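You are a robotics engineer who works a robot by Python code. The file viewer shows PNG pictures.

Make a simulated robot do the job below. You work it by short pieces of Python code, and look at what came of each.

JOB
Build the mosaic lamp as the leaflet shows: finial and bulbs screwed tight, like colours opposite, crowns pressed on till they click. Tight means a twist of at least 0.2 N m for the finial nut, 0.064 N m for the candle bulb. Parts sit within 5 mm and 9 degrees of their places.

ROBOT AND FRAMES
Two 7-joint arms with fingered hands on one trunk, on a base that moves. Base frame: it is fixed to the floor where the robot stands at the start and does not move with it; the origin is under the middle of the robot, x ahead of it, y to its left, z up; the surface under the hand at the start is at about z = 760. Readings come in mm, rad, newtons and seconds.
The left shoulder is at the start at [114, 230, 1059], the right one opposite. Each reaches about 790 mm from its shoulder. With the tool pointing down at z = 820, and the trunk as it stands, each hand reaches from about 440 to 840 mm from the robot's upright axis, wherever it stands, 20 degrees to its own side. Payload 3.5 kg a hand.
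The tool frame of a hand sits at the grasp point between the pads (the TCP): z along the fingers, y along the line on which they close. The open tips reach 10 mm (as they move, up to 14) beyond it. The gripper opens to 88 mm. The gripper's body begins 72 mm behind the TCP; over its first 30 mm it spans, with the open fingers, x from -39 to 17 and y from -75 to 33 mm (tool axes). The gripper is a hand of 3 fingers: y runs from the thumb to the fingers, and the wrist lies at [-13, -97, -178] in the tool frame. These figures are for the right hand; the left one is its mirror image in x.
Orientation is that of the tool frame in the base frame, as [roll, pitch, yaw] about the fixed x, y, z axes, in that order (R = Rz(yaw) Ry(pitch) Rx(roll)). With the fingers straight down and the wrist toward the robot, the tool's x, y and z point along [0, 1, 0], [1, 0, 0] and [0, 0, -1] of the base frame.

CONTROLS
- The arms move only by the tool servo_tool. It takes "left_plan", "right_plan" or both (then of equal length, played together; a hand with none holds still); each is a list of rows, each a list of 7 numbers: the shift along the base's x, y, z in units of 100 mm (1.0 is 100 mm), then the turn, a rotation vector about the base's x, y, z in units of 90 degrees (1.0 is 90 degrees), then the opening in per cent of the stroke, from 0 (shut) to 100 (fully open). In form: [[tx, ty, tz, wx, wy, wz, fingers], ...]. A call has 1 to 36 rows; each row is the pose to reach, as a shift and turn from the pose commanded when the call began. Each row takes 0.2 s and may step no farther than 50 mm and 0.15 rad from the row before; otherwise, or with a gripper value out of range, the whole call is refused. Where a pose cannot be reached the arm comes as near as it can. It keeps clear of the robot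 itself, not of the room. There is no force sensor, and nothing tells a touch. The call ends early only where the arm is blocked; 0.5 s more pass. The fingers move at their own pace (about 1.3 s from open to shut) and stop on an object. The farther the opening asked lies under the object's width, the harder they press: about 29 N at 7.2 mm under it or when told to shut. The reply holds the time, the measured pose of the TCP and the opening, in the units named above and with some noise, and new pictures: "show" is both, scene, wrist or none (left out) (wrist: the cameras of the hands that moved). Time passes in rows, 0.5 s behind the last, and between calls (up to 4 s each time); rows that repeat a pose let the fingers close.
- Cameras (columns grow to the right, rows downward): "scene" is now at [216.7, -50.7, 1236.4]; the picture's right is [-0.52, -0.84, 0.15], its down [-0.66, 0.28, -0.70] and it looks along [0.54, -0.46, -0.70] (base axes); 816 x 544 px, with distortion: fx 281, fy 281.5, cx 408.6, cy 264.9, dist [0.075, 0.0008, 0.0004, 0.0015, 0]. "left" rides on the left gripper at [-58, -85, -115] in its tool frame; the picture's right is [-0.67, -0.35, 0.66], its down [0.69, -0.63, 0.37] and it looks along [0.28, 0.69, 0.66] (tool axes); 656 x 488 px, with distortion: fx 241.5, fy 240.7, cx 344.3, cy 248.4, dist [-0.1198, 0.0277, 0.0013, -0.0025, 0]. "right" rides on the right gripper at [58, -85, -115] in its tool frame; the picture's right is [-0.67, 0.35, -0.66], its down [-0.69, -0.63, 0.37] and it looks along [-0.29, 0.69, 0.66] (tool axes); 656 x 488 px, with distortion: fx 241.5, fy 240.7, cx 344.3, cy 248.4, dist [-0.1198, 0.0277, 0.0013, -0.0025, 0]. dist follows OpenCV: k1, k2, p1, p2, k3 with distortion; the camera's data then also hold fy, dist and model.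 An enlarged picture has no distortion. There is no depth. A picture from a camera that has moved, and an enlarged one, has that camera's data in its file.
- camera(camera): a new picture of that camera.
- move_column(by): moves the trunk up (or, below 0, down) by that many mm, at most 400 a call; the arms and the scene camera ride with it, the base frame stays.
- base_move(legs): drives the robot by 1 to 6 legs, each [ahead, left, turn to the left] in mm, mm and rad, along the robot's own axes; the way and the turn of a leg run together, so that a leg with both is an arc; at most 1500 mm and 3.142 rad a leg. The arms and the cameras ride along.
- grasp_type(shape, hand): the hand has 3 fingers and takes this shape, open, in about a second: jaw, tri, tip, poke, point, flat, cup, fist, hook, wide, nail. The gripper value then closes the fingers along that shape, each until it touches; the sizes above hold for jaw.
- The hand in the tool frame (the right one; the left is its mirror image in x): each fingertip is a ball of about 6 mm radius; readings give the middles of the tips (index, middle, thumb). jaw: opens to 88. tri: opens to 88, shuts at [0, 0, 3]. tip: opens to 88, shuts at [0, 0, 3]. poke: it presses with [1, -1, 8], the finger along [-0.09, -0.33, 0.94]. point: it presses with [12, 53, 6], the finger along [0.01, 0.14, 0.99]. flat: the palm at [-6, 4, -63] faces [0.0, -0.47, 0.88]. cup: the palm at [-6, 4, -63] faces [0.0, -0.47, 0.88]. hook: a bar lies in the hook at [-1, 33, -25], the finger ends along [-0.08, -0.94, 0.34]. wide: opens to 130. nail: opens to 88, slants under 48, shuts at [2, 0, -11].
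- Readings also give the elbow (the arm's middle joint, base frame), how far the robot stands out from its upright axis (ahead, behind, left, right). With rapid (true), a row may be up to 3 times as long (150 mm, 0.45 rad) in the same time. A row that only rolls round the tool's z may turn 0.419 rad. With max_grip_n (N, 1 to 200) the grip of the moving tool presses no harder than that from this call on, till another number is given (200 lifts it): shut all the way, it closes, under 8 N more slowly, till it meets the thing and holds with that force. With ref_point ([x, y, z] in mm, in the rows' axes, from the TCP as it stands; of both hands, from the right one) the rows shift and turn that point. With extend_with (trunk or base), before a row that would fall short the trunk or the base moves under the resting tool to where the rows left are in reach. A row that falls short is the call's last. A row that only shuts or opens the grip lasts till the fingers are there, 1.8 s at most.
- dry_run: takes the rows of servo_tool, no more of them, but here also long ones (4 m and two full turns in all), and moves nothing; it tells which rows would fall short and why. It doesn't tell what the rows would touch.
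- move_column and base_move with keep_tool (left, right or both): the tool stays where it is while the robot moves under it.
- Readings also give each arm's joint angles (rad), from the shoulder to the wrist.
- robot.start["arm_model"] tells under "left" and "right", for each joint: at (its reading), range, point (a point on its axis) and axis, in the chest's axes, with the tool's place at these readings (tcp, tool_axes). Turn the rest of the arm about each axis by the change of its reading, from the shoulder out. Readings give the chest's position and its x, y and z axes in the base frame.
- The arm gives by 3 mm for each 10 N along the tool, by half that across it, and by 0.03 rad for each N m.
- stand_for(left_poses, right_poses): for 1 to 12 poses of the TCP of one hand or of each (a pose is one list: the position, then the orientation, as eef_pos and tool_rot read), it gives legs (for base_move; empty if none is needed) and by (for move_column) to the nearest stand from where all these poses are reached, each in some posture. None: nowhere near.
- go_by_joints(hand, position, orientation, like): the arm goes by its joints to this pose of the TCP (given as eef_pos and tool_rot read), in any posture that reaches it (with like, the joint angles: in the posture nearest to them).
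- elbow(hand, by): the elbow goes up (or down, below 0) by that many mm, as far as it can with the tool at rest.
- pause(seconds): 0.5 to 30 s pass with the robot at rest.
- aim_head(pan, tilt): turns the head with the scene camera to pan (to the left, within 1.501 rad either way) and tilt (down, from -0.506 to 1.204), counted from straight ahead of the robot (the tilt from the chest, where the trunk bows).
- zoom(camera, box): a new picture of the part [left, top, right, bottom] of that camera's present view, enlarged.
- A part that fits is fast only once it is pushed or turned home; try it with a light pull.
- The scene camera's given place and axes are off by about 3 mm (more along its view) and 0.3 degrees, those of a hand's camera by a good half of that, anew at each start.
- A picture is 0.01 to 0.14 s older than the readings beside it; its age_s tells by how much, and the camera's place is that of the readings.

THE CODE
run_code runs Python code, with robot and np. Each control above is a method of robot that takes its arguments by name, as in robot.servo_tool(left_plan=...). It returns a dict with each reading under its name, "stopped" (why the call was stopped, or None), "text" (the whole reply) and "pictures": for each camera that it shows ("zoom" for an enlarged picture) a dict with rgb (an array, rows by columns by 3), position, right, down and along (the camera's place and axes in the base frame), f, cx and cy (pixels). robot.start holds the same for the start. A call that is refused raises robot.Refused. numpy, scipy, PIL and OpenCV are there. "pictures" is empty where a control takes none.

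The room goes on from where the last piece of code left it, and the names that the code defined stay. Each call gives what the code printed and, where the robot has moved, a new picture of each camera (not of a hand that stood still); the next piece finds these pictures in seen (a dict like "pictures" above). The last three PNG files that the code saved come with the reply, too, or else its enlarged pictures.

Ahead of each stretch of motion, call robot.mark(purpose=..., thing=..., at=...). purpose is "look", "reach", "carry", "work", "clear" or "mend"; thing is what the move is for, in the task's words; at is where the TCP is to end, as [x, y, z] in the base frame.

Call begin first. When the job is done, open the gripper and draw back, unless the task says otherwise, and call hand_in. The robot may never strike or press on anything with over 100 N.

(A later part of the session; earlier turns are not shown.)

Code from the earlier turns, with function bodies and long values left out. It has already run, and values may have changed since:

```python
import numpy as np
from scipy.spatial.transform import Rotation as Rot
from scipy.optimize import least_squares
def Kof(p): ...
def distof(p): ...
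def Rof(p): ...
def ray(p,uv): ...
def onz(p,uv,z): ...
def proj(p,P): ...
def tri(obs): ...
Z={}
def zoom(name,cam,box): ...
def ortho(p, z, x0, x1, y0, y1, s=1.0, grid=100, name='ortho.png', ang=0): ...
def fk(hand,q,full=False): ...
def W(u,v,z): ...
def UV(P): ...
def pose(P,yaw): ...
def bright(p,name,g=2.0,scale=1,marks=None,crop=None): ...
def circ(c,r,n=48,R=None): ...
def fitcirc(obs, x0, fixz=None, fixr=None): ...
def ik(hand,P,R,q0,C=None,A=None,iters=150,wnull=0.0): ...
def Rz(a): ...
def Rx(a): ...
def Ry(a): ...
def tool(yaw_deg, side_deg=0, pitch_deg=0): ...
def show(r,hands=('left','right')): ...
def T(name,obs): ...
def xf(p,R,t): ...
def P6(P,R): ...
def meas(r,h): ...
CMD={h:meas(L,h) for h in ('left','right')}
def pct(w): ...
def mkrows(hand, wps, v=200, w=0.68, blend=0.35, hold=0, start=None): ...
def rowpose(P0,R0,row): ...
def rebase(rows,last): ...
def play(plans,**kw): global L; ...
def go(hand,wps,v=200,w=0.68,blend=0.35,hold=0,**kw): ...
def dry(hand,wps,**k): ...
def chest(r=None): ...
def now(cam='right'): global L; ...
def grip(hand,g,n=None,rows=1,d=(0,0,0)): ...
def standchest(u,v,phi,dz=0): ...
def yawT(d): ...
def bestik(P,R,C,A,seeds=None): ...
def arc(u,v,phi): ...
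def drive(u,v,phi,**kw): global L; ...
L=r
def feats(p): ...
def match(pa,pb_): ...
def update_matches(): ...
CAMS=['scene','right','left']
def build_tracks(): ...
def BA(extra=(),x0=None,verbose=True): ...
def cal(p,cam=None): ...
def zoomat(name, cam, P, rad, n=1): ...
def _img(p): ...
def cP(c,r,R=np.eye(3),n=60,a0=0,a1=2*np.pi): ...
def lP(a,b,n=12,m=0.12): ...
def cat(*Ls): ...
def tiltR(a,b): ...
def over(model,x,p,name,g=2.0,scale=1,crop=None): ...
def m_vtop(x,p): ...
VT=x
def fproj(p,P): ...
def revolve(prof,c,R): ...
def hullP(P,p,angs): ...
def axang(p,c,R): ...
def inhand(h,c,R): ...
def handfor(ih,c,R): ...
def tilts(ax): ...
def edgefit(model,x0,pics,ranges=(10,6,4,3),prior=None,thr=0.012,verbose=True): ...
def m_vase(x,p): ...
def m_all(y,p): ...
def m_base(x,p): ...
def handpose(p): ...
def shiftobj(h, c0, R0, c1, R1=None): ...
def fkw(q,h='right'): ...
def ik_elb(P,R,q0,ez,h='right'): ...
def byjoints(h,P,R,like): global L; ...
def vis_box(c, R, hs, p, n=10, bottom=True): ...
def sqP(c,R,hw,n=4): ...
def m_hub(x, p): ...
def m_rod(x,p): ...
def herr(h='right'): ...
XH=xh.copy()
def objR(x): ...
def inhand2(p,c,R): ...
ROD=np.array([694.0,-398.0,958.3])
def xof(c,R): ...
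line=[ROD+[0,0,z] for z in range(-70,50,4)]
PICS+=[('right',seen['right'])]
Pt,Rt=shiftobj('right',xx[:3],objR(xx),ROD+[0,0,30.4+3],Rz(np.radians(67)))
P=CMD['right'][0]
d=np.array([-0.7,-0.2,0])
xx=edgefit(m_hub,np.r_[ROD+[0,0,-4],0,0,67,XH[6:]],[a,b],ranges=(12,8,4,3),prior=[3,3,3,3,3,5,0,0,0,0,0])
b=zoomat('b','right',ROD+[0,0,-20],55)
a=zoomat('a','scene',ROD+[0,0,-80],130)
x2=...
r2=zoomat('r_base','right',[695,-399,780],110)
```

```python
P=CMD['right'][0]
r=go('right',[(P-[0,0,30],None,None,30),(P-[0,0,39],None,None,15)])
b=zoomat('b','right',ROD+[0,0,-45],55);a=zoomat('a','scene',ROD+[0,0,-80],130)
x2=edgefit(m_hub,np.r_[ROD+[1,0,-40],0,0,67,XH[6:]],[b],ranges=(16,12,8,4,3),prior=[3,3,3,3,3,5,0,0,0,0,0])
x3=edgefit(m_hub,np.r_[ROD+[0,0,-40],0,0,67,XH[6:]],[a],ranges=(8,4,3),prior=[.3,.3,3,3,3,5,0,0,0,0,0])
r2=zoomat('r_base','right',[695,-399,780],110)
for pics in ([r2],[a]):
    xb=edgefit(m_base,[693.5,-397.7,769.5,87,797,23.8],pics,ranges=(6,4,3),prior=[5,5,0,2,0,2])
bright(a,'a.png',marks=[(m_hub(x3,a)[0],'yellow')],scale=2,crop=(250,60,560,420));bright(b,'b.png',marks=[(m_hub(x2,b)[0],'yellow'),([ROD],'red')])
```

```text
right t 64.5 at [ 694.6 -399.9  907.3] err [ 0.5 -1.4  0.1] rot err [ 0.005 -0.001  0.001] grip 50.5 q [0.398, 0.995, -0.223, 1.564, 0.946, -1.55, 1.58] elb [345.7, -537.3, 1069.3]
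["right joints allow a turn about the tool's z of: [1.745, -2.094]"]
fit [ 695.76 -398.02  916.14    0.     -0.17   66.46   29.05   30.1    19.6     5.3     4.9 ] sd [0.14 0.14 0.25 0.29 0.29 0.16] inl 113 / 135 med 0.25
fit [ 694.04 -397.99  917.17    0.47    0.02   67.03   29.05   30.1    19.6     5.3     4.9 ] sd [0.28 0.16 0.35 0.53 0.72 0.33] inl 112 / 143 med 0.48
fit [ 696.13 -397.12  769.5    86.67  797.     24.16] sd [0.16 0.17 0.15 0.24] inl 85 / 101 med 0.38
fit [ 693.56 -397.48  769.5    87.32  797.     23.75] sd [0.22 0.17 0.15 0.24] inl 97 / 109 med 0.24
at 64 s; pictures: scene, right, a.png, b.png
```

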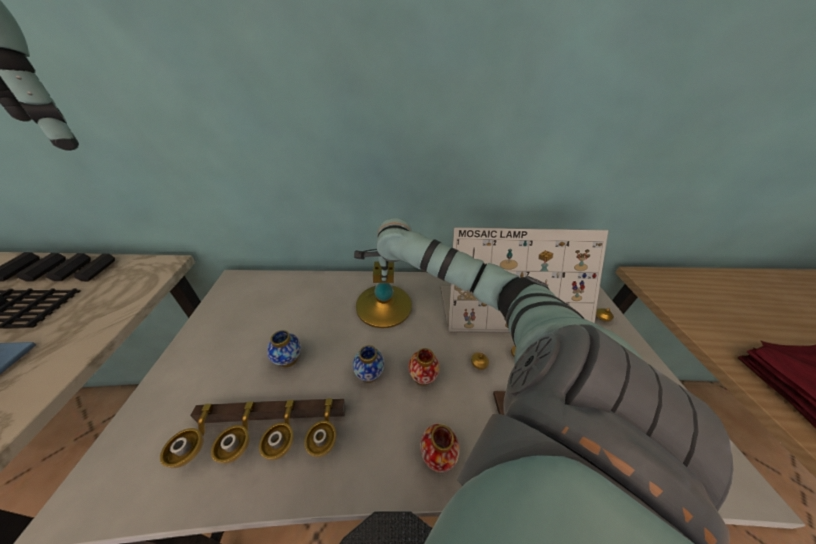

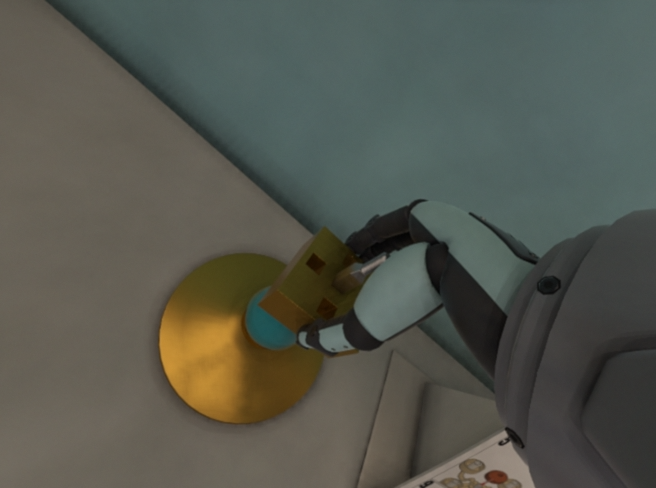

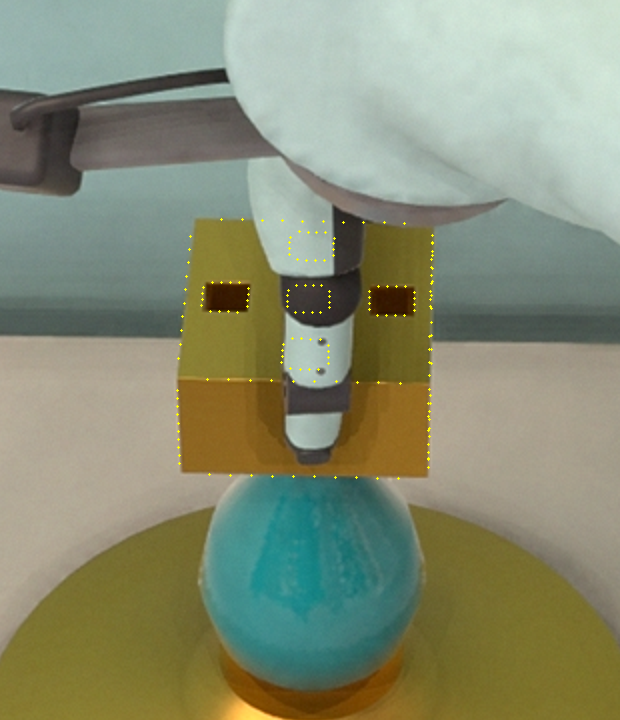

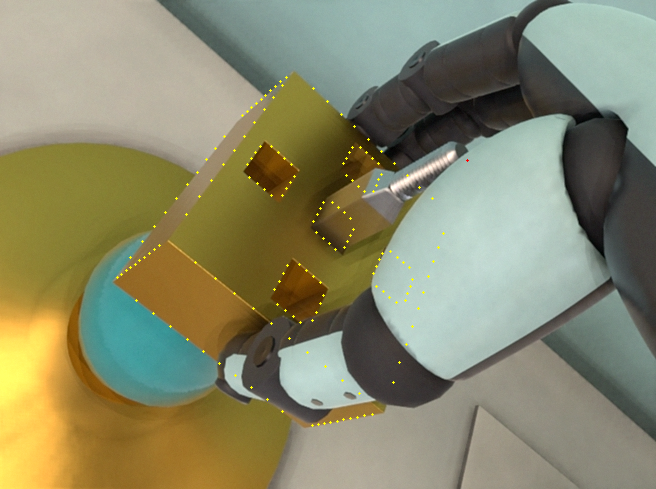

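```python
PICS+=[('right',seen['right'])]
s4=cal(seen['scene'],'scene')
SOCK=[onz(s4,uv,828) for uv in [(181,444),(230,440),(276,437),(321,434)]];print([UV(x).round() for x in SOCK])
sa=zoomat('s_arm34','scene',(SOCK[2]+SOCK[3])/2+W(30,0,-15),70);bright(sa,'a.png')
sb=zoomat('s_arm12','scene',(SOCK[0]+SOCK[1])/2+W(30,0,-15),70);bright(sb,'b.png')
la=zoomat('l_arm34','left',(SOCK[2]+SOCK[3])/2+W(30,0,-15),70);bright(la,'c.png')
```

```text
[array([412., 245., 828.]), array([412., 165., 828.]), array([411.,  85., 828.]), array([412.,   4., 828.])]
at 64 s; pictures: a.png, b.png, c.png
```

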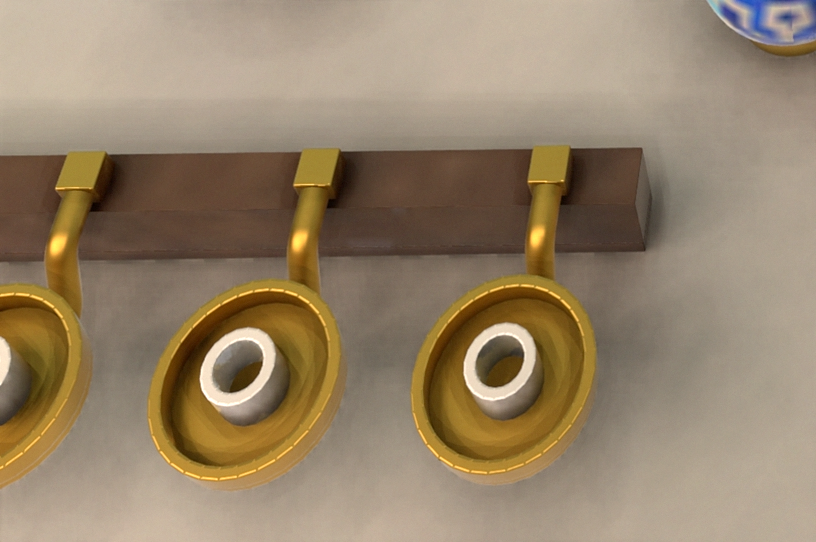

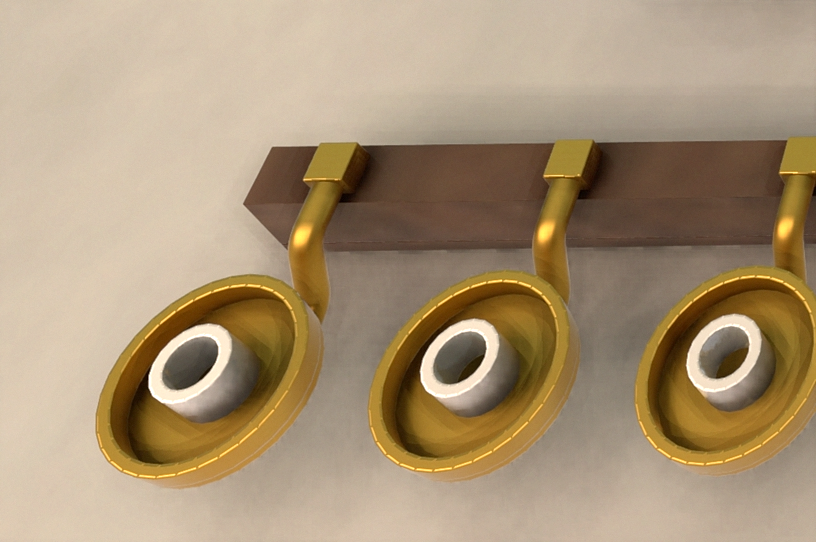

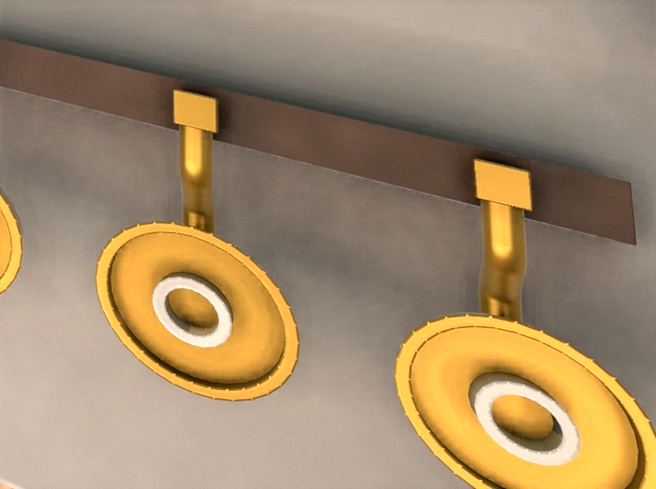

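```python
ra=Z['r_arm']
X=T('sock4',[(sa,(501,361)),(ra,(218,198)),(la,(526,420))])
B=T('block4',[(sa,(550,164)),(ra,(529,272)),(la,(503,183))])
print(UV(B)-UV(X))
def m_arm(x,p,peg=False):
    # x: socket top centre, tilts, yaw (cup->block), 6 rimdz,7 Rout,8 Rin,9 rout,10 rin,11 dist,12 blockdz,13 half,14 block height, 15 cup height
    R=objR(x);c=np.array(x[:3]);rim=c+R@[0,0,x[6]];bl=c+R@[x[11],0,x[12]]
    o=R.T@(np.array(p['position'])-c);az=np.arctan2(o[1],o[0])
    parts=[cP(c,x[9],R,30),cP(c,x[10],R,24),cP(rim,x[7],R,60),cP(rim,x[8],R,50),vis_box(bl,R,(x[13],x[13],x[14]),p,5,bottom=False),
           cP(rim-R@[0,0,x[15]],x[7],R,20,az-1.2,az+1.2)]
    return cat(*parts)
xa=edgefit(m_arm,[*X,0,0,-22.3,-9,30,27,10.5,7,np.linalg.norm((B-X)[:2]),B[2]-X[2],6.5,13,15],[sa,ra,la],ranges=(14,8,5,3),prior=[5,5,5,3,3,5,5,3,3,2,2,4,4,1,3,4])
over(m_arm,xa,sa,'a.png',scale=1.5,crop=(380,120,660,500));over(m_arm,xa,ra,'b.png')
```

```text
sock4 [ 378.5 -150.9  834.8] uv [407.   4. 835.] [0.8 0.6 0.3]
block4 [ 443.8 -178.4  813.6] uv [478.   3. 814.] [0.8 0.7 0.2]
[ 70.82551808  -0.63673284 -21.16055745]
fit [ 378.26 -150.85  835.16   -0.49   -1.18  -22.63   -9.5    27.77   24.85   10.89    7.31   70.45  -22.84    6.35   13.07   12.81] sd [0.07 0.06 0.19 0.3  0.4  0.15 0.24 0.07 0.07 0.08 0.09 0.2  0.63 0.09 2.99 0.4 ] inl 305 / 566 med 0.91
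at 64 s; pictures: a.png, b.png
```

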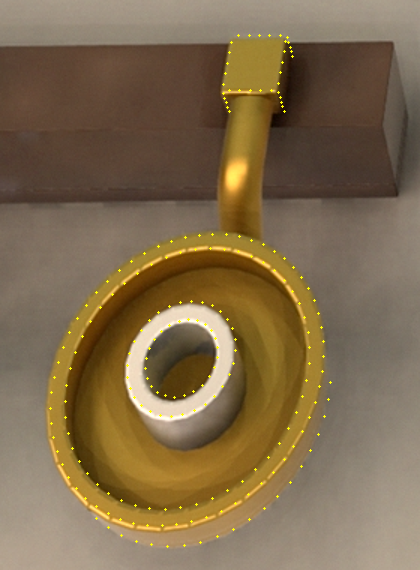

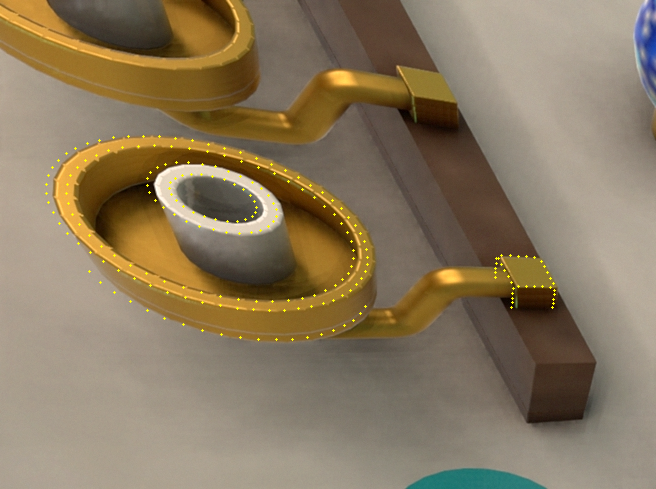

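```python
XA=xa.copy()
ARMX=[]
for k,(pic,uv) in enumerate([(sb,(191,362)),(sb,(461,357)),(sa,(238,367)),(sa,(501,361))]):
    x0=XA.copy();x0[:3]=onz(pic,uv,835.1)
    ARMX.append(edgefit(m_arm,x0,[pic],ranges=(8,5,3),prior=[3,3,0,0,0,5]+[0]*10));print(UV(ARMX[-1][:3]).round(1))
P,R=CMD['right']
def ty(y,s=0,p=0): return tool(yawT(y),s,p)
for yaw in (150,160,170):
    c=ARMX[2][:3]
    wp=[(P+[0,0,75],None,None,150),(W(620,0,1000),ty(70),80),(c+[0,0,60],ty(yaw),80)]
    dry('right',wp+[(c-[0,0,14],None,None),(c+[0,0,60],None,None),(W(620,0,1020),ty(yaw-90),None),(W(884,-104,990),ty(yaw-180),None),(W(884,-104,935),None,None)])
```

```text
fit [470.54  70.61 835.1   -0.49  -1.18 -22.63  -9.5   27.77  24.85  10.89   7.31  70.45 -22.84   6.35  13.07  12.81] sd [0.09 0.08 0.18] inl 135 / 217 med 0.75
[408.5 243.9 835.1]
fit [439.76  -3.12 835.1   -0.49  -1.18 -22.65  -9.5   27.77  24.85  10.89   7.31  70.45 -22.84   6.35  13.07  12.81] sd [0.09 0.08 0.17] inl 131 / 218 med 0.81
[408.1 164.  835.1]
fit [408.94 -76.8  835.1   -0.49  -1.18 -22.58  -9.5   27.77  24.85  10.89   7.31  70.45 -22.84   6.35  13.07  12.81] sd [0.08 0.08 0.16] inl 142 / 218 med 0.62
[407.5  84.1 835.1]
fit [ 378.2  -150.41  835.1    -0.49   -1.18  -22.56   -9.5    27.77   24.85   10.89    7.31   70.45  -22.84    6.35   13.07   12.81] sd [0.08 0.09 0.16] inl 147 / 218 med 0.68
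[407.    4.3 835.1]
36 rows: every row is in reach
right fingertips at the last pose, as now bent (base frame): [[801.0, -453.0, 932.0], [790.0, -463.0, 932.0], [758.0, -406.0, 932.0]]
36 rows: every row is in reach
right fingertips at the last pose, as now bent (base frame): [[805.0, -449.0, 932.0], [796.0, -461.0, 932.0], [754.0, -410.0, 932.0]]
36 rows: every row is in reach
right fingertips at the last pose, as now bent (base frame): [[807.0, -444.0, 932.0], [800.0, -457.0, 932.0], [751.0, -414.0, 932.0]]
at 64 s; pictures: scene
```

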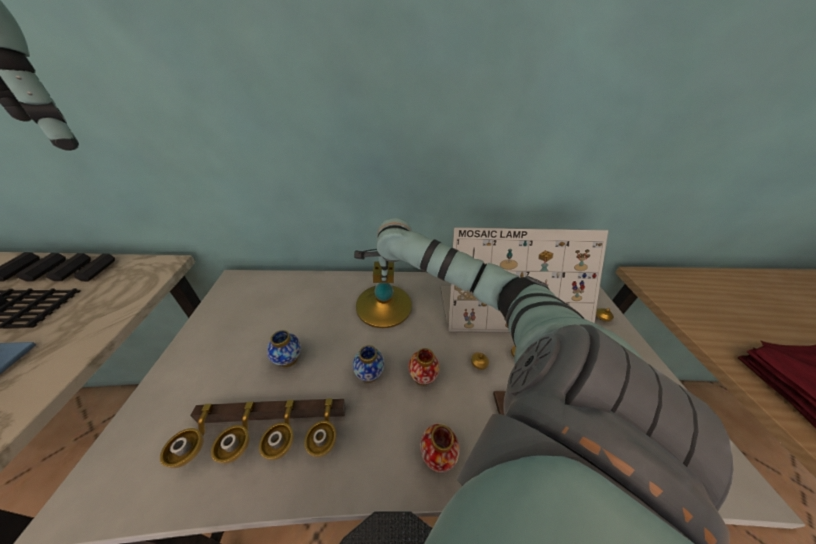

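```python
robot.mark(purpose='clear',thing='hub',at=[float(x) for x in P+[0,0,75]])
r=grip('right',82)
c=ARMX[2][:3]
r=go('right',[(P+[0,0,75],None,None,150)])
PICS+=[('right',robot.camera(camera='right')['pictures']['right'])]
hb=zoomat('r_hubL','right',ROD+[0,0,-45],55);sh=zoomat('s_hubL','scene',ROD+[0,0,-80],130)
XL=edgefit(m_hub,np.r_[ROD+[0,0,-41],0,0,67,XH[6:]],[hb,sh],ranges=(16,12,8,4,3),prior=[3,3,3,3,3,5,0,0,0,0,0])
robot.mark(purpose='reach',thing='arm for the back hole',at=[float(x) for x in c-[0,0,14]])
r=go('right',[(W(620,0,1000),ty(70),80),(c+[0,0,55],ty(150),80)],v=220)
over(m_hub,XL,hb,'a.png')
```

```text
right t 65.8 at [ 692.1 -397.9  906.6] err [-2.   0.6 -0.6] rot err [ 0.005 -0.001  0.001] grip 74.6 q [0.398, 0.991, -0.225, 1.562, 0.946, -1.548, 1.58] elb [346.9, -537.5, 1066.2]
["right joints allow a turn about the tool's z of: [1.745, -2.094]"]
right t 67.3 at [ 693.7 -397.1  982.6] err [-0.4  1.4  0.4] rot err [ 0.005 -0.    -0.002] grip 75.0 q [0.463, 1.072, -0.154, 1.648, 1.131, -1.758, 1.63] elb [358.1, -542.0, 1099.8]
["right joints allow a turn about the tool's z of: [1.047, -2.269]"]
fit [ 695.99 -399.18  914.42    0.15   -0.13   66.6    29.05   30.1    19.6     5.3     4.9 ] sd [0.12 0.1  0.26 0.28 0.29 0.15] inl 238 / 324 med 0.55
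right t 72.8 at [409.1 -77.1 890.6] err [ 0.2 -0.3  0.5] rot err [-0.001  0.003 -0.003] grip 70.1 q [0.648, 0.614, -0.651, 1.78, 1.888, -1.693, -0.407] elb [373.9, -412.0, 1021.7]
["right joints allow a turn about the tool's z of: [2.443, -3.665]"]
at 73 s; pictures: scene, right, a.png
```

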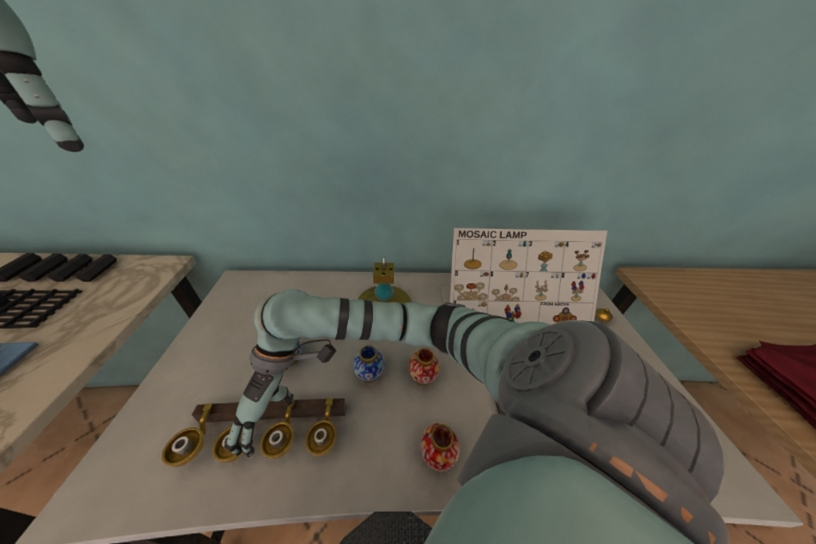

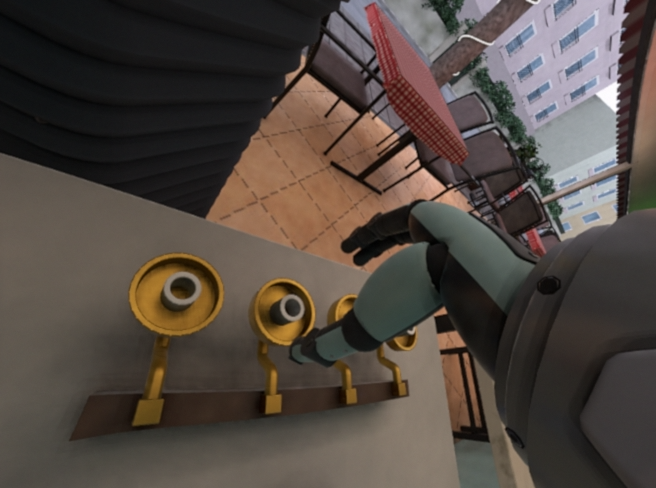

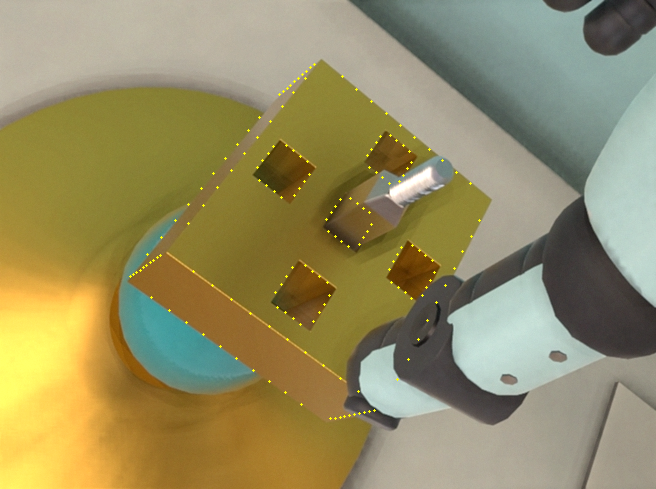

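```python
PICS+=[('scene',seen['scene']),('right',seen['right'])]
r3=zoomat('r_arm3','right',c+W(35,0,-18),58);r4=zoomat('r_arm4','right',ARMX[3][:3]+W(35,0,-18),58)
sh=zoomat('s_hubL2','scene',ROD+[0,0,-40],60)
x4=edgefit(m_arm,ARMX[3],[r4,Z['s_arm34']],ranges=(14,8,5,3),prior=[5,5,5,3,3,5,5,3,3,2,2,4,4,1,3,4])
x0=x4.copy();x0[:3]+=ARMX[2][:3]-ARMX[3][:3]
x3=edgefit(m_arm,x0,[r3,Z['s_arm34']],ranges=(14,8,5,3),prior=[5,5,5,3,3,5,5,3,3,2,2,4,4,1,3,4])
over(m_arm,x3,r3,'a.png');over(m_arm,x4,r4,'b.png')
xs=edgefit(m_hub,np.r_[ROD+[0,0,-42],0,0,67,XH[6:]],[sh],ranges=(8,4,3),prior=[.01,.3,3,.01,.01,5,1,1,1,1,1]);over(m_hub,xs,sh,'c.png',scale=2,crop=(250,140,560,400))
```

```text
fit [ 380.1  -148.95  831.49   -3.73   -0.39  -20.82  -11.04   27.2    25.26   10.76    7.13   71.56  -26.06    6.45   13.07    1.87] sd [0.1  0.11 0.38 0.53 0.53 0.19 0.47 0.07 0.1  0.12 0.14 0.27 1.06 0.08 2.98 0.69] inl 184 / 351 med 0.97
fit [411.55 -74.43 833.21  -3.27  -5.4  -23.27 -16.76  24.77  24.74  11.23   7.56  68.58 -27.12   6.38  13.12  -0.28] sd [0.1  0.14 0.27 0.48 0.35 0.33 0.31 0.08 0.09 0.11 0.13 0.16 0.87 0.08 3.   0.41] inl 236 / 374 med 0.66
fit [ 694.   -398.18  915.51   -0.     -0.     66.79   28.85   29.75   19.53    5.07    4.75] sd [0.01 0.11 0.19 0.01 0.01 0.3  0.12 0.46 0.22 0.16 0.31] inl 154 / 170 med 0.25
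at 73 s; pictures: a.png, b.png, c.png
```

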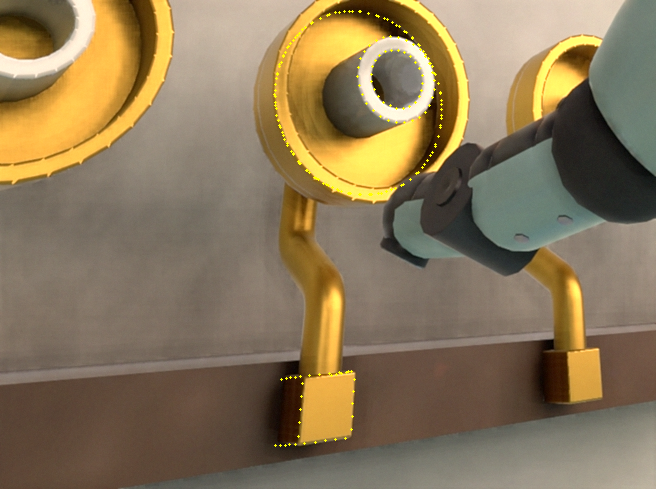

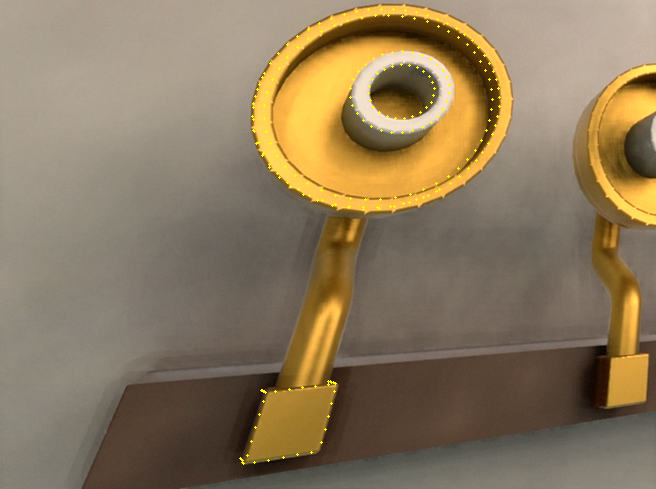

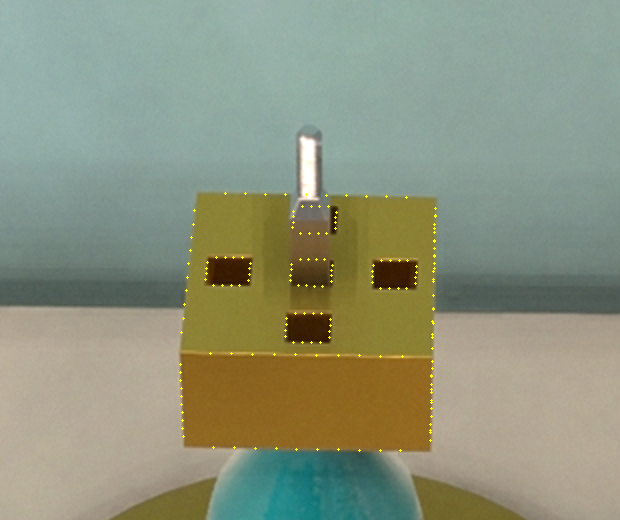

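```python
def shift2d(model,x,pic,ref,uv0,prior,ranges=(8,5,3),zfix=None):
    # move the model so that its origin lies on pixel uv0, fit in this picture alone, return pixels of ref points
    x=np.array(x,float);o,d=ray(pic,uv0);x[:3]=o+d*np.dot(x[:3]-o,d)
    y=edgefit(model,x,[pic],ranges=ranges,prior=prior,verbose=False)
    return proj(pic,ref(y)),y
OBS={}
def add(name,pic,uv): OBS.setdefault(name,[]).append((pic,np.array(uv,float)))
for k,uv in [('d_vase',(462,201)),('s_vase',(353,323)),('r_vase',(257,167)),('s1_vase',(394,227)),('s2_vase',(396,352))]:
    u,y=shift2d(m_vtop,VT,Z[k],lambda y:[y[:3]],uv,[3,3,3,0,0,0,0]);add('vase',k,u[0])
def hubref(y): return [y[:3]]+[y[:3]+objR(y)@np.array([X*29,Y*29,0]) for X,Y in ((1,1),(1,-1),(-1,-1),(-1,1))]
for k,uv in [('s1_hub',(364,208)),('r1_hub',(371,444)),('r_hub3',(340,225)),('r_hub4',(357,222))]:
    u,y=shift2d(m_hub,XH,Z[k],hubref,uv,[3,3,3,1,1,1,0,0,0,0,0]);print(k,y[:6].round(1))
    for i in range(5): add('hub%d'%i,k,u[i])
for k,uv in [('s_hubL2',(406,276)),('r_hubL',(349,224))]:
    u,y=shift2d(m_hub,np.r_[XL[:6],XH[6:]],Z[k],hubref,uv,[3,3,3,1,1,1,0,0,0,0,0]);print(k,y[:6].round(1))
    for i in range(5): add('hubL%d'%i,k,u[i])
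def m_ring(x,p): return cat(cP(x[:3],x[3],n=40),cP(x[:3],x[4],n=30))
def m_sq(x,p): return sqP(x[:3],Rz(np.radians(x[3])),x[4],8)
for nm,X_,Ls in [('sock4',ARMX[3][:3],[('s_arm34',(501,361)),('r_arm',(218,198)),('l_arm34',(526,420)),('r_arm4',(404,92))]),
              ('sock3',ARMX[2][:3],[('s_arm34',(238,367)),('l_arm34',(192,309)),('r_arm3',(397,80))])]:
    for k,uv in Ls:
        u,y=shift2d(m_ring,[*X_,10.9,7.3],Z[k],lambda y:[y[:3]],uv,[3,3,3,.3,.3],ranges=(5,3));add(nm,k,u[0]);print(nm,k,y.round(1))
for nm,X_,Ls in [('bl4',ARMX[3][:3]+W(70.5,0,-21.5),[('s_arm34',(550,164)),('r_arm',(529,272)),('l_arm34',(503,183)),('r_arm4',(290,422))]),
              ('bl3',ARMX[2][:3]+W(70.5,0,-21.5),[('s_arm34',(318,167)),('l_arm34',(195,110)),('r_arm3',(327,407)),('r_arm',(425,83))])]:
    for k,uv in Ls:
        u,y=shift2d(m_sq,[*X_,-22.6,6.4],Z[k],lambda y:[y[:3]],uv,[3,3,3,2,.2],ranges=(4,3));add(nm,k,u[0]);print(nm,k,y.round(1))
def m_rim(x,p): return cat(cP(x[:3],x[3],n=90),cP(np.array(x[:3])+[0,0,27.5],23.8,n=40))
for k in ('s_rod','r_rod','l_rod','s_base','r_base'):
    y=edgefit(m_rim,[694.5,-398,769.5,87.1],[Z[k]],ranges=(8,5,3),prior=[5,5,5,0],verbose=False);add('base',k,proj(Z[k],y[:3])[0]);print(k,y.round(1))
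for k,uv in [('s_rod',(426,59)),('r_rodtop',(424,116)),('l_rodtop',(307,60)),('r_rodc',(390,68)),('s_hubL2',(404.5,205)),('r_hubL',(442,167))]: add('tip',k,uv)
for k,uv in [('s1_hub',(192,199.5)),('r1_hub',(316.5,229)),('r_fin3',(281,177)),('r_fin4',(332,124))]: add('fin',k,uv)
for k,uv in [('s1_hub',(296,287)),('r1_hub',(250.5,406)),('r_cr3',(240,242)),('r_cr3b',(217,234))]: add('cr3',k,uv)
def calib(OBS,sp=0.3,sr=0.0007):
    names=list(OBS);keys=sorted({tuple(np.round(Z[k]['raw']['position'],1)) for n in names for k,_ in OBS[n]})
    X0=np.array([tri([(Z[k],uv) for k,uv in OBS[n]])[0] for n in names])
    sig=np.r_[[3,3,4,.005,.005,.005],[1.7,1.7,2.2,.003,.003,.003]*2,[sp]*3+[sr]*3 if False else ([sp]*3+[sr]*3)*len(keys)]
    rows=[]
    for i,n in enumerate(names):
        for k,uv in OBS[n]:
            q=Z[k]['raw'];d=np.array([(uv[0]-q['cx'])/q['f'],(uv[1]-q['cy'])/q['f'],1.])
            rows.append((i,CAMS.index(Z[k]['cam']),keys.index(tuple(np.round(q['position'],1))),np.array(q['position']),Rot.from_matrix(Rof(q).T).as_matrix(),d/np.linalg.norm(d),(n,k),1.6 if n in('tip','fin','cr3') else (1.5 if n.startswith('hub') else 1)))
    ii=np.array([r[0] for r in rows]);ci=np.array([r[1] for r in rows]);ki=np.array([r[2] for r in rows]);O0=np.array([r[3] for r in rows]);R0=np.array([r[4] for r in rows]);d=np.array([r[5] for r in rows]);w=np.array([r[7] for r in rows])
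    ns=len(sig)
    def f(y,ret=False):
        x=y[:ns]*sig;X=X0+y[ns:].reshape(-1,3);c=x[:18].reshape(3,6)[ci]+x[18:].reshape(-1,6)[ki]
        O=O0+np.einsum('nij,nj->ni',R0,c[:,:3]);D=np.einsum('nij,nj->ni',R0@Rot.from_rotvec(c[:,3:]).as_matrix(),d)
        v=X[ii]-O;e=np.cross(v,D);dist=np.linalg.norm(v,axis=1)
        if ret: return np.linalg.norm(e,axis=1),X,x
        return np.r_[(e/(w*np.hypot(0.15,dist*0.0003))[:,None]).ravel(),y[:ns]]
    s=least_squares(f,np.zeros(ns+X0.size));e,X,x=f(s.x,True);sd=np.sqrt(np.diag(np.linalg.inv(s.jac.T@s.jac)))[:18]*sig[:18]
    c=x[:18].reshape(3,6)
    for k in range(3): print(CAMS[k],c[k,:3].round(2),(c[k,3:]*1000).round(2),'sd',sd[6*k:6*k+3].round(2),(sd[6*k+3:6*k+6]*1000).round(2))
    print('chi2',(s.fun**2).sum().round(1),'n',2*len(rows)-X0.size,'worst',[(rows[j][6],e[j].round(2)) for j in np.argsort(-e)[:6]])
    print('pose rms',np.sqrt((s.x[18:ns].reshape(-1,6)**2).mean(1)).round(1))
    return {CAMS[k]:c[k] for k in range(3)},dict(zip(names,X))
for sp,sr in ((0.01,1e-5),(0.3,0.001)):
    C2,PT=calib(OBS,sp,sr)
print({k:v.round(1) for k,v in PT.items()})
```

```text
s1_hub [ 301.2 -902.5  787.9    0.1   -0.1   51.7]
r1_hub [ 301.3 -903.   789.3    0.     0.3   51.5]
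r_hub3 [ 301.3 -900.3  790.1   -0.2    0.3   51.7]
r_hub4 [ 301.7 -899.2  789.6   -0.    -0.2   51.9]
s_hubL2 [ 696.9 -399.3  912.8    0.    -0.3   66.8]
r_hubL [ 695.7 -399.   915.4    0.     0.1   66.6]
sock4 s_arm34 [ 377.9 -150.3  835.2   11.     7.3]
sock4 r_arm [ 379.2 -151.4  835.1   11.     7.3]
sock4 l_arm34 [ 378.1 -150.9  835.2   10.9    7.3]
sock4 r_arm4 [ 380.8 -149.   834.6   10.9    7.3]
sock3 s_arm34 [408.6 -76.7 835.3  11.    7.4]
sock3 l_arm34 [408.8 -77.3 835.1  10.9   7.3]
sock3 r_arm3 [411.5 -75.8 835.4  10.9   7.3]
bl4 s_arm34 [ 443.4 -177.5  813.6  -22.6    6.4]
bl4 r_arm [ 444.5 -178.4  813.7  -22.3    6.4]
bl4 l_arm34 [ 443.7 -178.3  813.6  -22.5    6.3]
bl4 r_arm4 [ 446.1 -176.7  814.2  -22.6    6.4]
bl3 s_arm34 [ 474.2 -103.9  813.6  -22.4    6.4]
bl3 l_arm34 [ 474.4 -104.7  813.4  -22.5    6.3]
bl3 r_arm3 [ 476.8 -103.1  814.2  -22.1    6.3]
bl3 r_arm [ 475.5 -104.8  813.5  -22.2    6.4]
s_rod [ 692.4 -396.2  770.4   87.1]
r_rod [ 693.6 -398.3  769.9   87.1]
l_rod [ 695.5 -397.4  769.8   87.1]
s_base [ 692.7 -397.3  770.6   87.1]
r_base [ 696.4 -397.4  768.    87.1]
scene [ 1.07 -0.71  2.47] [ 0.39 -1.03  5.47] sd [0.54 0.52 0.38] [0.64 0.65 0.44]
right [-0.19  2.14 -0.98] [ 1.27 -4.08 -0.41] sd [0.34 0.27 0.38] [0.33 0.47 0.4 ]
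left [ 1.13 -1.06  0.63] [-0.94 -0.4   3.01] sd [0.76 1.23 0.87] [1.46 1.64 1.4 ]
chi2 118.0 n 81 worst [(('cr3', 'r1_hub'), np.float64(1.21)), (('base', 's_rod'), np.float64(0.77)), (('tip', 'l_rodtop'), np.float64(0.75)), (('fin', 's1_hub'), np.float64(0.69)), (('hub3', 'r1_hub'), np.float64(0.68)), (('hub4', 's1_hub'), np.float64(0.6))]
pose rms [0.  0.  0.1 0.  0.  0.  0.1 0.  0.  0.  0.1 0.2 0.  0.  0.  0.  0.1 0.1 0. ]
scene [0.38 0.09 2.27] [ 1.17 -0.53  4.46] sd [1.17 1.13 0.71] [1.53 1.5  0.99]
right [-0.89  1.79 -0.79] [ 0.11 -3.05 -1.16] sd [0.59 0.51 0.71] [1.   1.25 1.02]
left [0.34 0.13 0.34] [-0.68  0.25  0.97] sd [1.06 1.29 1.23] [1.85 2.04 1.81]
chi2 36.3 n 81 worst [(('cr3', 'r1_hub'), np.float64(0.97)), (('fin', 's1_hub'), np.float64(0.46)), (('hub3', 'r1_hub'), np.float64(0.41)), (('tip', 's_hubL2'), np.float64(0.32)), (('fin', 'r1_hub'), np.float64(0.29)), (('hub2', 'r1_hub'), np.float64(0.28))]
pose rms [0.1 0.1 0.2 0.1 0.2 0.2 0.3 0.2 0.3 0.2 0.6 0.8 0.4 0.2 0.1 0.1 0.3 0.5 0.3]
{'vase': array([ 348.2, -262.6,  849.6]), 'hub0': array([ 302.2, -899. ,  788.7]), 'hub1': array([ 297.4, -858.4,  788.8]), 'hub2': array([ 342.7, -894. ,  788.9]), 'hub3': array([ 307. , -939.6,  788.6]), 'hub4': array([ 261.6, -904.1,  788.4]), 'hubL0': array([ 696.2, -397.8,  914.1]), 'hubL1': array([ 681.3, -359.8,  913.8]), 'hubL2': array([ 734.2, -382.6,  914.3]), 'hubL3': array([ 711.1, -435.5,  914.5]), 'hubL4': array([ 658.2, -412.9,  914. ]), 'sock4': array([ 379.8, -149.2,  832.7]), 'sock3': array([410.5, -75.6, 833. ]), 'bl4': array([ 445.2, -176.7,  811.5]), 'bl3': array([ 476. , -103. ,  811.6]), 'base': array([ 697.4, -397.2,  765.9]), 'tip': array([ 697. , -397.5,  956.2]), 'fin': array([ 367.8, -804.6,  805.1]), 'cr3': array([ 287.9, -791.6,  801.2])}
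at 73 s; pictures: none, as the robot has not moved
```

```python
CAL,PT=calib(OBS,0.05,1.5e-4)
for k in Z: Z[k]=cal(Z[k])
print({k:v.round(1) for k,v in PT.items()})
x0=XA.copy();x0[:3]=PT['sock4'];x0[3:5]=0;x0[12]=-21.3;x0[15]=14
x4=edgefit(m_arm,x0,[Z[k] for k in ('r_arm4','s_arm34','r_arm','l_arm34')],ranges=(6,4,3),prior=[5,5,5,3,3,5,5,3,3,2,2,4,4,1,3,4])
x0=x4.copy();x0[:3]=PT['sock3']
x3=edgefit(m_arm,x0,[Z['r_arm3'],Z['s_arm34'],Z['l_arm34']],ranges=(6,4,3),prior=[5,5,5,3,3,5,5,3,3,2,2,4,4,1,3,4])
xh=edgefit(m_hub,np.r_[PT['hub0'],0,0,51.8,XH[6:]],[Z[k] for k in ('r_hub3','r_hub4','s1_hub','r1_hub')],ranges=(5,3),prior=[9,9,9,0,0,9,5,9,3,1,1])
XL=edgefit(m_hub,np.r_[PT['hubL0'],0,0,66.7,xh[6:]],[Z['r_hubL'],Z['s_hubL2']],ranges=(5,3),prior=[9,9,9,2,2,9,0,0,0,0,0])
over(m_arm,x3,Z['r_arm3'],'a.png');over(m_arm,x4,Z['r_arm'],'b.png')
```

```text
scene [ 0.9  -0.54  2.5 ] [ 0.44 -0.9   5.18] sd [0.61 0.57 0.39] [0.72 0.74 0.48]
right [-0.34  2.15 -0.84] [ 1.15 -4.1  -0.55] sd [0.36 0.28 0.41] [0.38 0.53 0.44]
left [ 1.09 -0.89  0.71] [-0.98 -0.31  2.78] sd [0.78 1.23 0.9 ] [1.49 1.67 1.44]
chi2 102.5 n 81 worst [(('cr3', 'r1_hub'), np.float64(1.19)), (('tip', 'l_rodtop'), np.float64(0.67)), (('fin', 's1_hub'), np.float64(0.66)), (('hub3', 'r1_hub'), np.float64(0.64)), (('base', 's_rod'), np.float64(0.62)), (('hub4', 's1_hub'), np.float64(0.53))]
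pose rms [0.3 0.1 0.5 0.1 0.2 0.2 0.5 0.2 0.1 0.2 0.6 0.7 0.4 0.2 0.1 0.1 0.3 0.3 0.2]
{'vase': array([ 348.1, -262.9,  849.9]), 'hub0': array([ 302.5, -900.5,  787. ]), 'hub1': array([ 297.5, -859.2,  787.6]), 'hub2': array([ 343.1, -895. ,  787.8]), 'hub3': array([ 307.5, -941.8,  786.7]), 'hub4': array([ 261.5, -905.7,  786.7]), 'hubL0': array([ 696.3, -398.1,  914.2]), 'hubL1': array([ 681.3, -360.2,  913.8]), 'hubL2': array([ 734.4, -383. ,  914.2]), 'hubL3': array([ 711.1, -435.8,  914.6]), 'hubL4': array([ 658.2, -413.2,  914.2]), 'sock4': array([ 380. , -149. ,  832.7]), 'sock3': array([410.7, -75.4, 833.1]), 'bl4': array([ 445.5, -176.6,  811.6]), 'bl3': array([ 476.2, -102.8,  811.9]), 'base': array([ 697.3, -397.2,  766.1]), 'tip': array([ 696.6, -397.7,  956.4]), 'fin': array([ 367.9, -804.8,  804.8]), 'cr3': array([ 287.7, -791.8,  800.9])}
fit [ 379.95 -149.09  832.74   -0.38   -2.29  -22.75   -9.17   27.81   24.87   11.      7.32   70.14  -23.96    6.3    13.06   13.58] sd [0.05 0.05 0.12 0.22 0.24 0.1  0.16 0.04 0.05 0.05 0.06 0.13 0.44 0.05 3.   0.3 ] inl 659 / 827 med 0.47
fit [410.65 -75.44 833.19  -0.75  -1.99 -22.62  -9.38  27.81  24.81  10.98   7.33  70.14 -24.09   6.34  13.06  12.89] sd [0.06 0.07 0.18 0.33 0.33 0.16 0.23 0.06 0.06 0.07 0.07 0.15 0.55 0.06 3.   0.38] inl 505 / 634 med 0.35
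fit [ 302.35 -900.63  787.16    0.      0.     51.84   29.26   29.88   19.76    5.33    4.91] sd [0.05 0.11 0.16 0.11 0.05 0.3  0.07 0.05 0.09] inl 454 / 604 med 0.47
fit [ 696.62 -398.53  913.51    0.27    0.08   66.62   29.26   29.88   19.76    5.33    4.91] sd [0.11 0.11 0.23 0.29 0.26 0.17] inl 217 / 324 med 0.68
at 73 s; pictures: a.png, b.png
```

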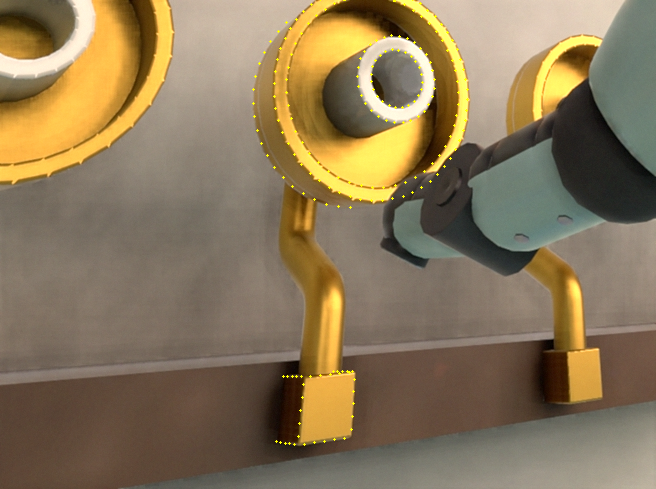

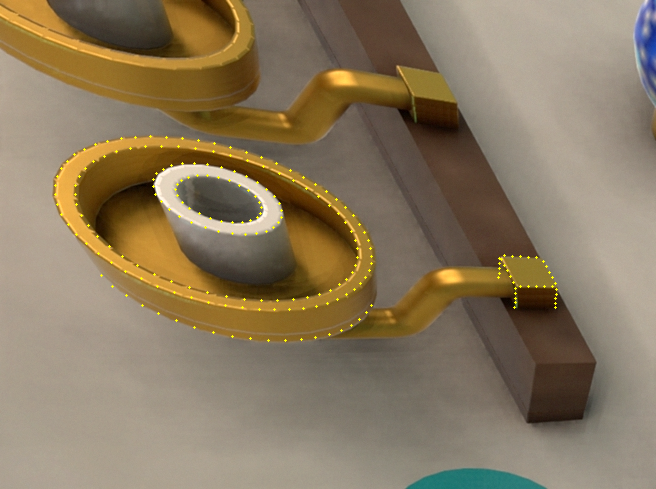

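```python
XH=xh.copy();XA=x3.copy();XA[6:]=(x3[6:]+x4[6:])/2;XA[14]=9.5;X3=x3.copy();X4=x4.copy()
ROD=np.array([696.6,-398.0,956.4])
e,eR=herr();print(e.round(1),Rot.from_matrix(eR).as_rotvec().round(4))
def cupgrasp(x,yaw):
    Ro=tiltR(x[3],x[4]);Rg=Ro@ty(yaw);c=x[:3]+Ro@np.array([0,0,-15.8])
    return c-Rg@np.array([-1.2,-0.5,3]),Rg
G,Rg=cupgrasp(X3,150)
r=go('right',[(G+[0,0,25]-e,Rg,80),(G-e,None,78,70)],v=130)
e,eR=herr();print((CMD['right'][0]+e-G).round(1))
r=grip('right',0,n=14,d=G-CMD['right'][0]-e);print(L['right_fingertips'])
b=zoomat('b','right',X3[:3]+W(35,0,-18),58)
xx=edgefit(m_arm,np.r_[X3[:6],XA[6:]],[b],ranges=(12,8,4,3),prior=[3,3,3,3,3,5]+[0]*10);over(m_arm,xx,b,'b.png')
```

```text
[ 0.8 -1.6  0.5] [-0.0023  0.0018  0.0014]
right t 74.5 at [409.4 -74.7 818.8] err [ 0.4 -0.4 -1. ] rot err [0.004 0.005 0.001] grip 68.3 q [0.555, 0.518, -0.668, 1.642, 1.71, -1.614, -0.586] elb [351.2, -400.2, 992.2]
["right joints allow a turn about the tool's z of: [2.094, -3.665]"]
[-1.  -0.1 -0.8]
right t 75.1 at [411.2 -73.9 820.2] err [ 1.2  0.3 -0.5] rot err [ 0.005  0.003 -0.001] grip 55.9 q [0.557, 0.518, -0.668, 1.642, 1.712, -1.616, -0.585] elb [348.1, -402.2, 991.9]
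["right joints allow a turn about the tool's z of: [2.094, -3.665]"]
[[6.2, 33.4, 2.5], [-9.0, 33.3, 4.4], [0.1, -35.7, 2.6]]
fit [410.71 -74.81 832.89  -0.81  -2.45 -23.02  -9.27  27.81  24.84  10.99   7.33  70.14 -24.02   6.32   9.5   13.23] sd [0.11 0.25 0.32 0.39 0.43 0.36] inl 123 / 157 med 0.39
at 75 s; pictures: scene, right, b.png
```

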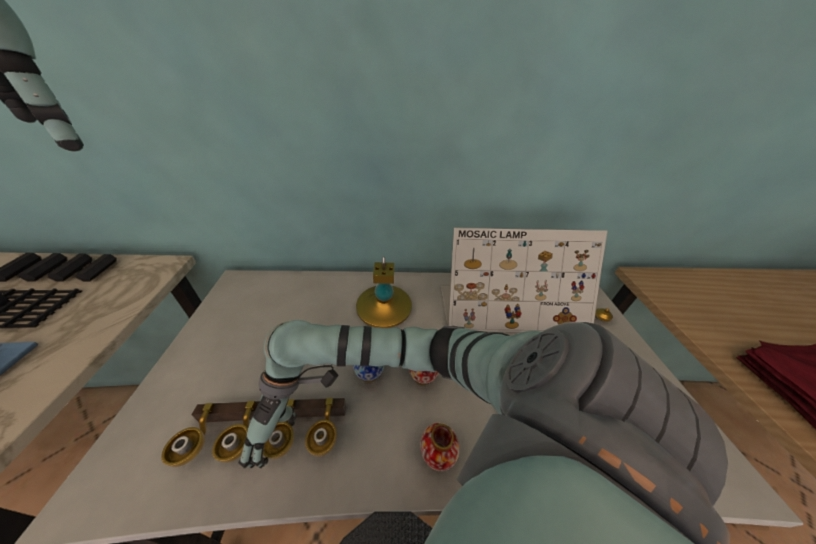

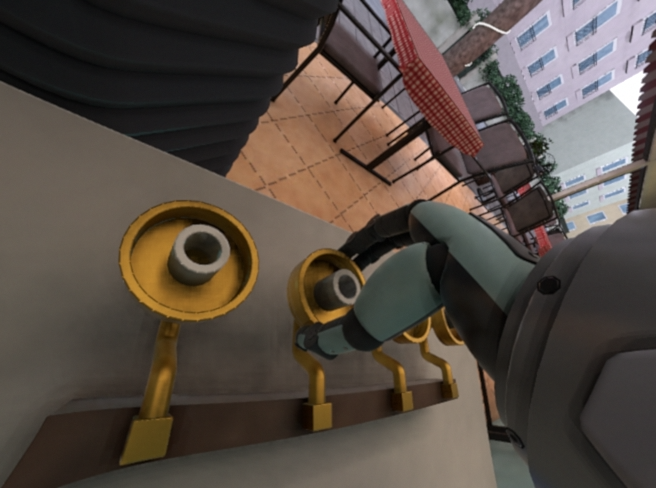

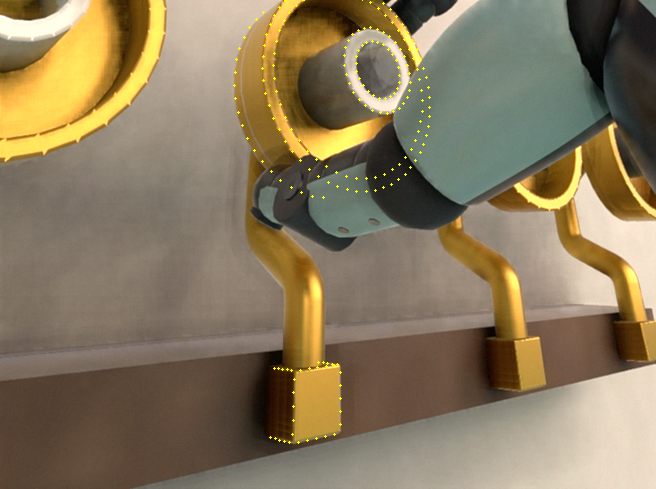

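```python
def blk(x,dz=0): return x[:3]+objR(x)@np.array([x[11],0,x[12]+dz])
robot.mark(purpose='carry',thing='arm for the back hole',at=[float(v) for v in W(884,-104,935)])
pv=blk(xx,-20)
Pt,Rt=shiftobj('right',pv,tiltR(xx[3],xx[4]),pv+[0,0,1])
r=go('right',[(Pt,Rt,None,15),(Pt+[0,0,20],None,None,35),(Pt+[0,0,45],None,None,70)],w=0.15)
b=zoomat('r_peg','right',X3[:3]+W(35,0,25),64)
x0=xx.copy();x0[:3]+=[0,0,48];x0[3:5]=0
xx=edgefit(m_arm,x0,[b],ranges=(16,12,8,4,3),prior=[3,3,3,5,5,5]+[0]*10);over(m_arm,xx,b,'b.png')
b2=zoomat('r_peg2','right',blk(xx,-15),22);bright(b2,'a.png');print(L['right_fingertips'])
```

```text
right t 77.1 at [411.3 -74.5 869.4] err [-0.   0.1 -0.5] rot err [-0.001  0.002  0.002] grip 47.9 q [0.63, 0.586, -0.66, 1.723, 1.855, -1.667, -0.468] elb [369.5, -408.3, 1013.3]
["right joints allow a turn about the tool's z of: [2.269, -3.665]"]
fit [413.48 -74.76 881.47  -1.84   3.15 -21.47  -9.27  27.81  24.84  10.99   7.33  70.14 -24.02   6.32   9.5   13.23] sd [0.12 0.24 0.28 0.39 0.38 0.36] inl 142 / 179 med 0.3
[[4.9, 29.2, 2.6], [-9.6, 29.0, 3.2], [0.3, -32.2, 2.4]]
at 77 s; pictures: scene, right, b.png, a.png
```

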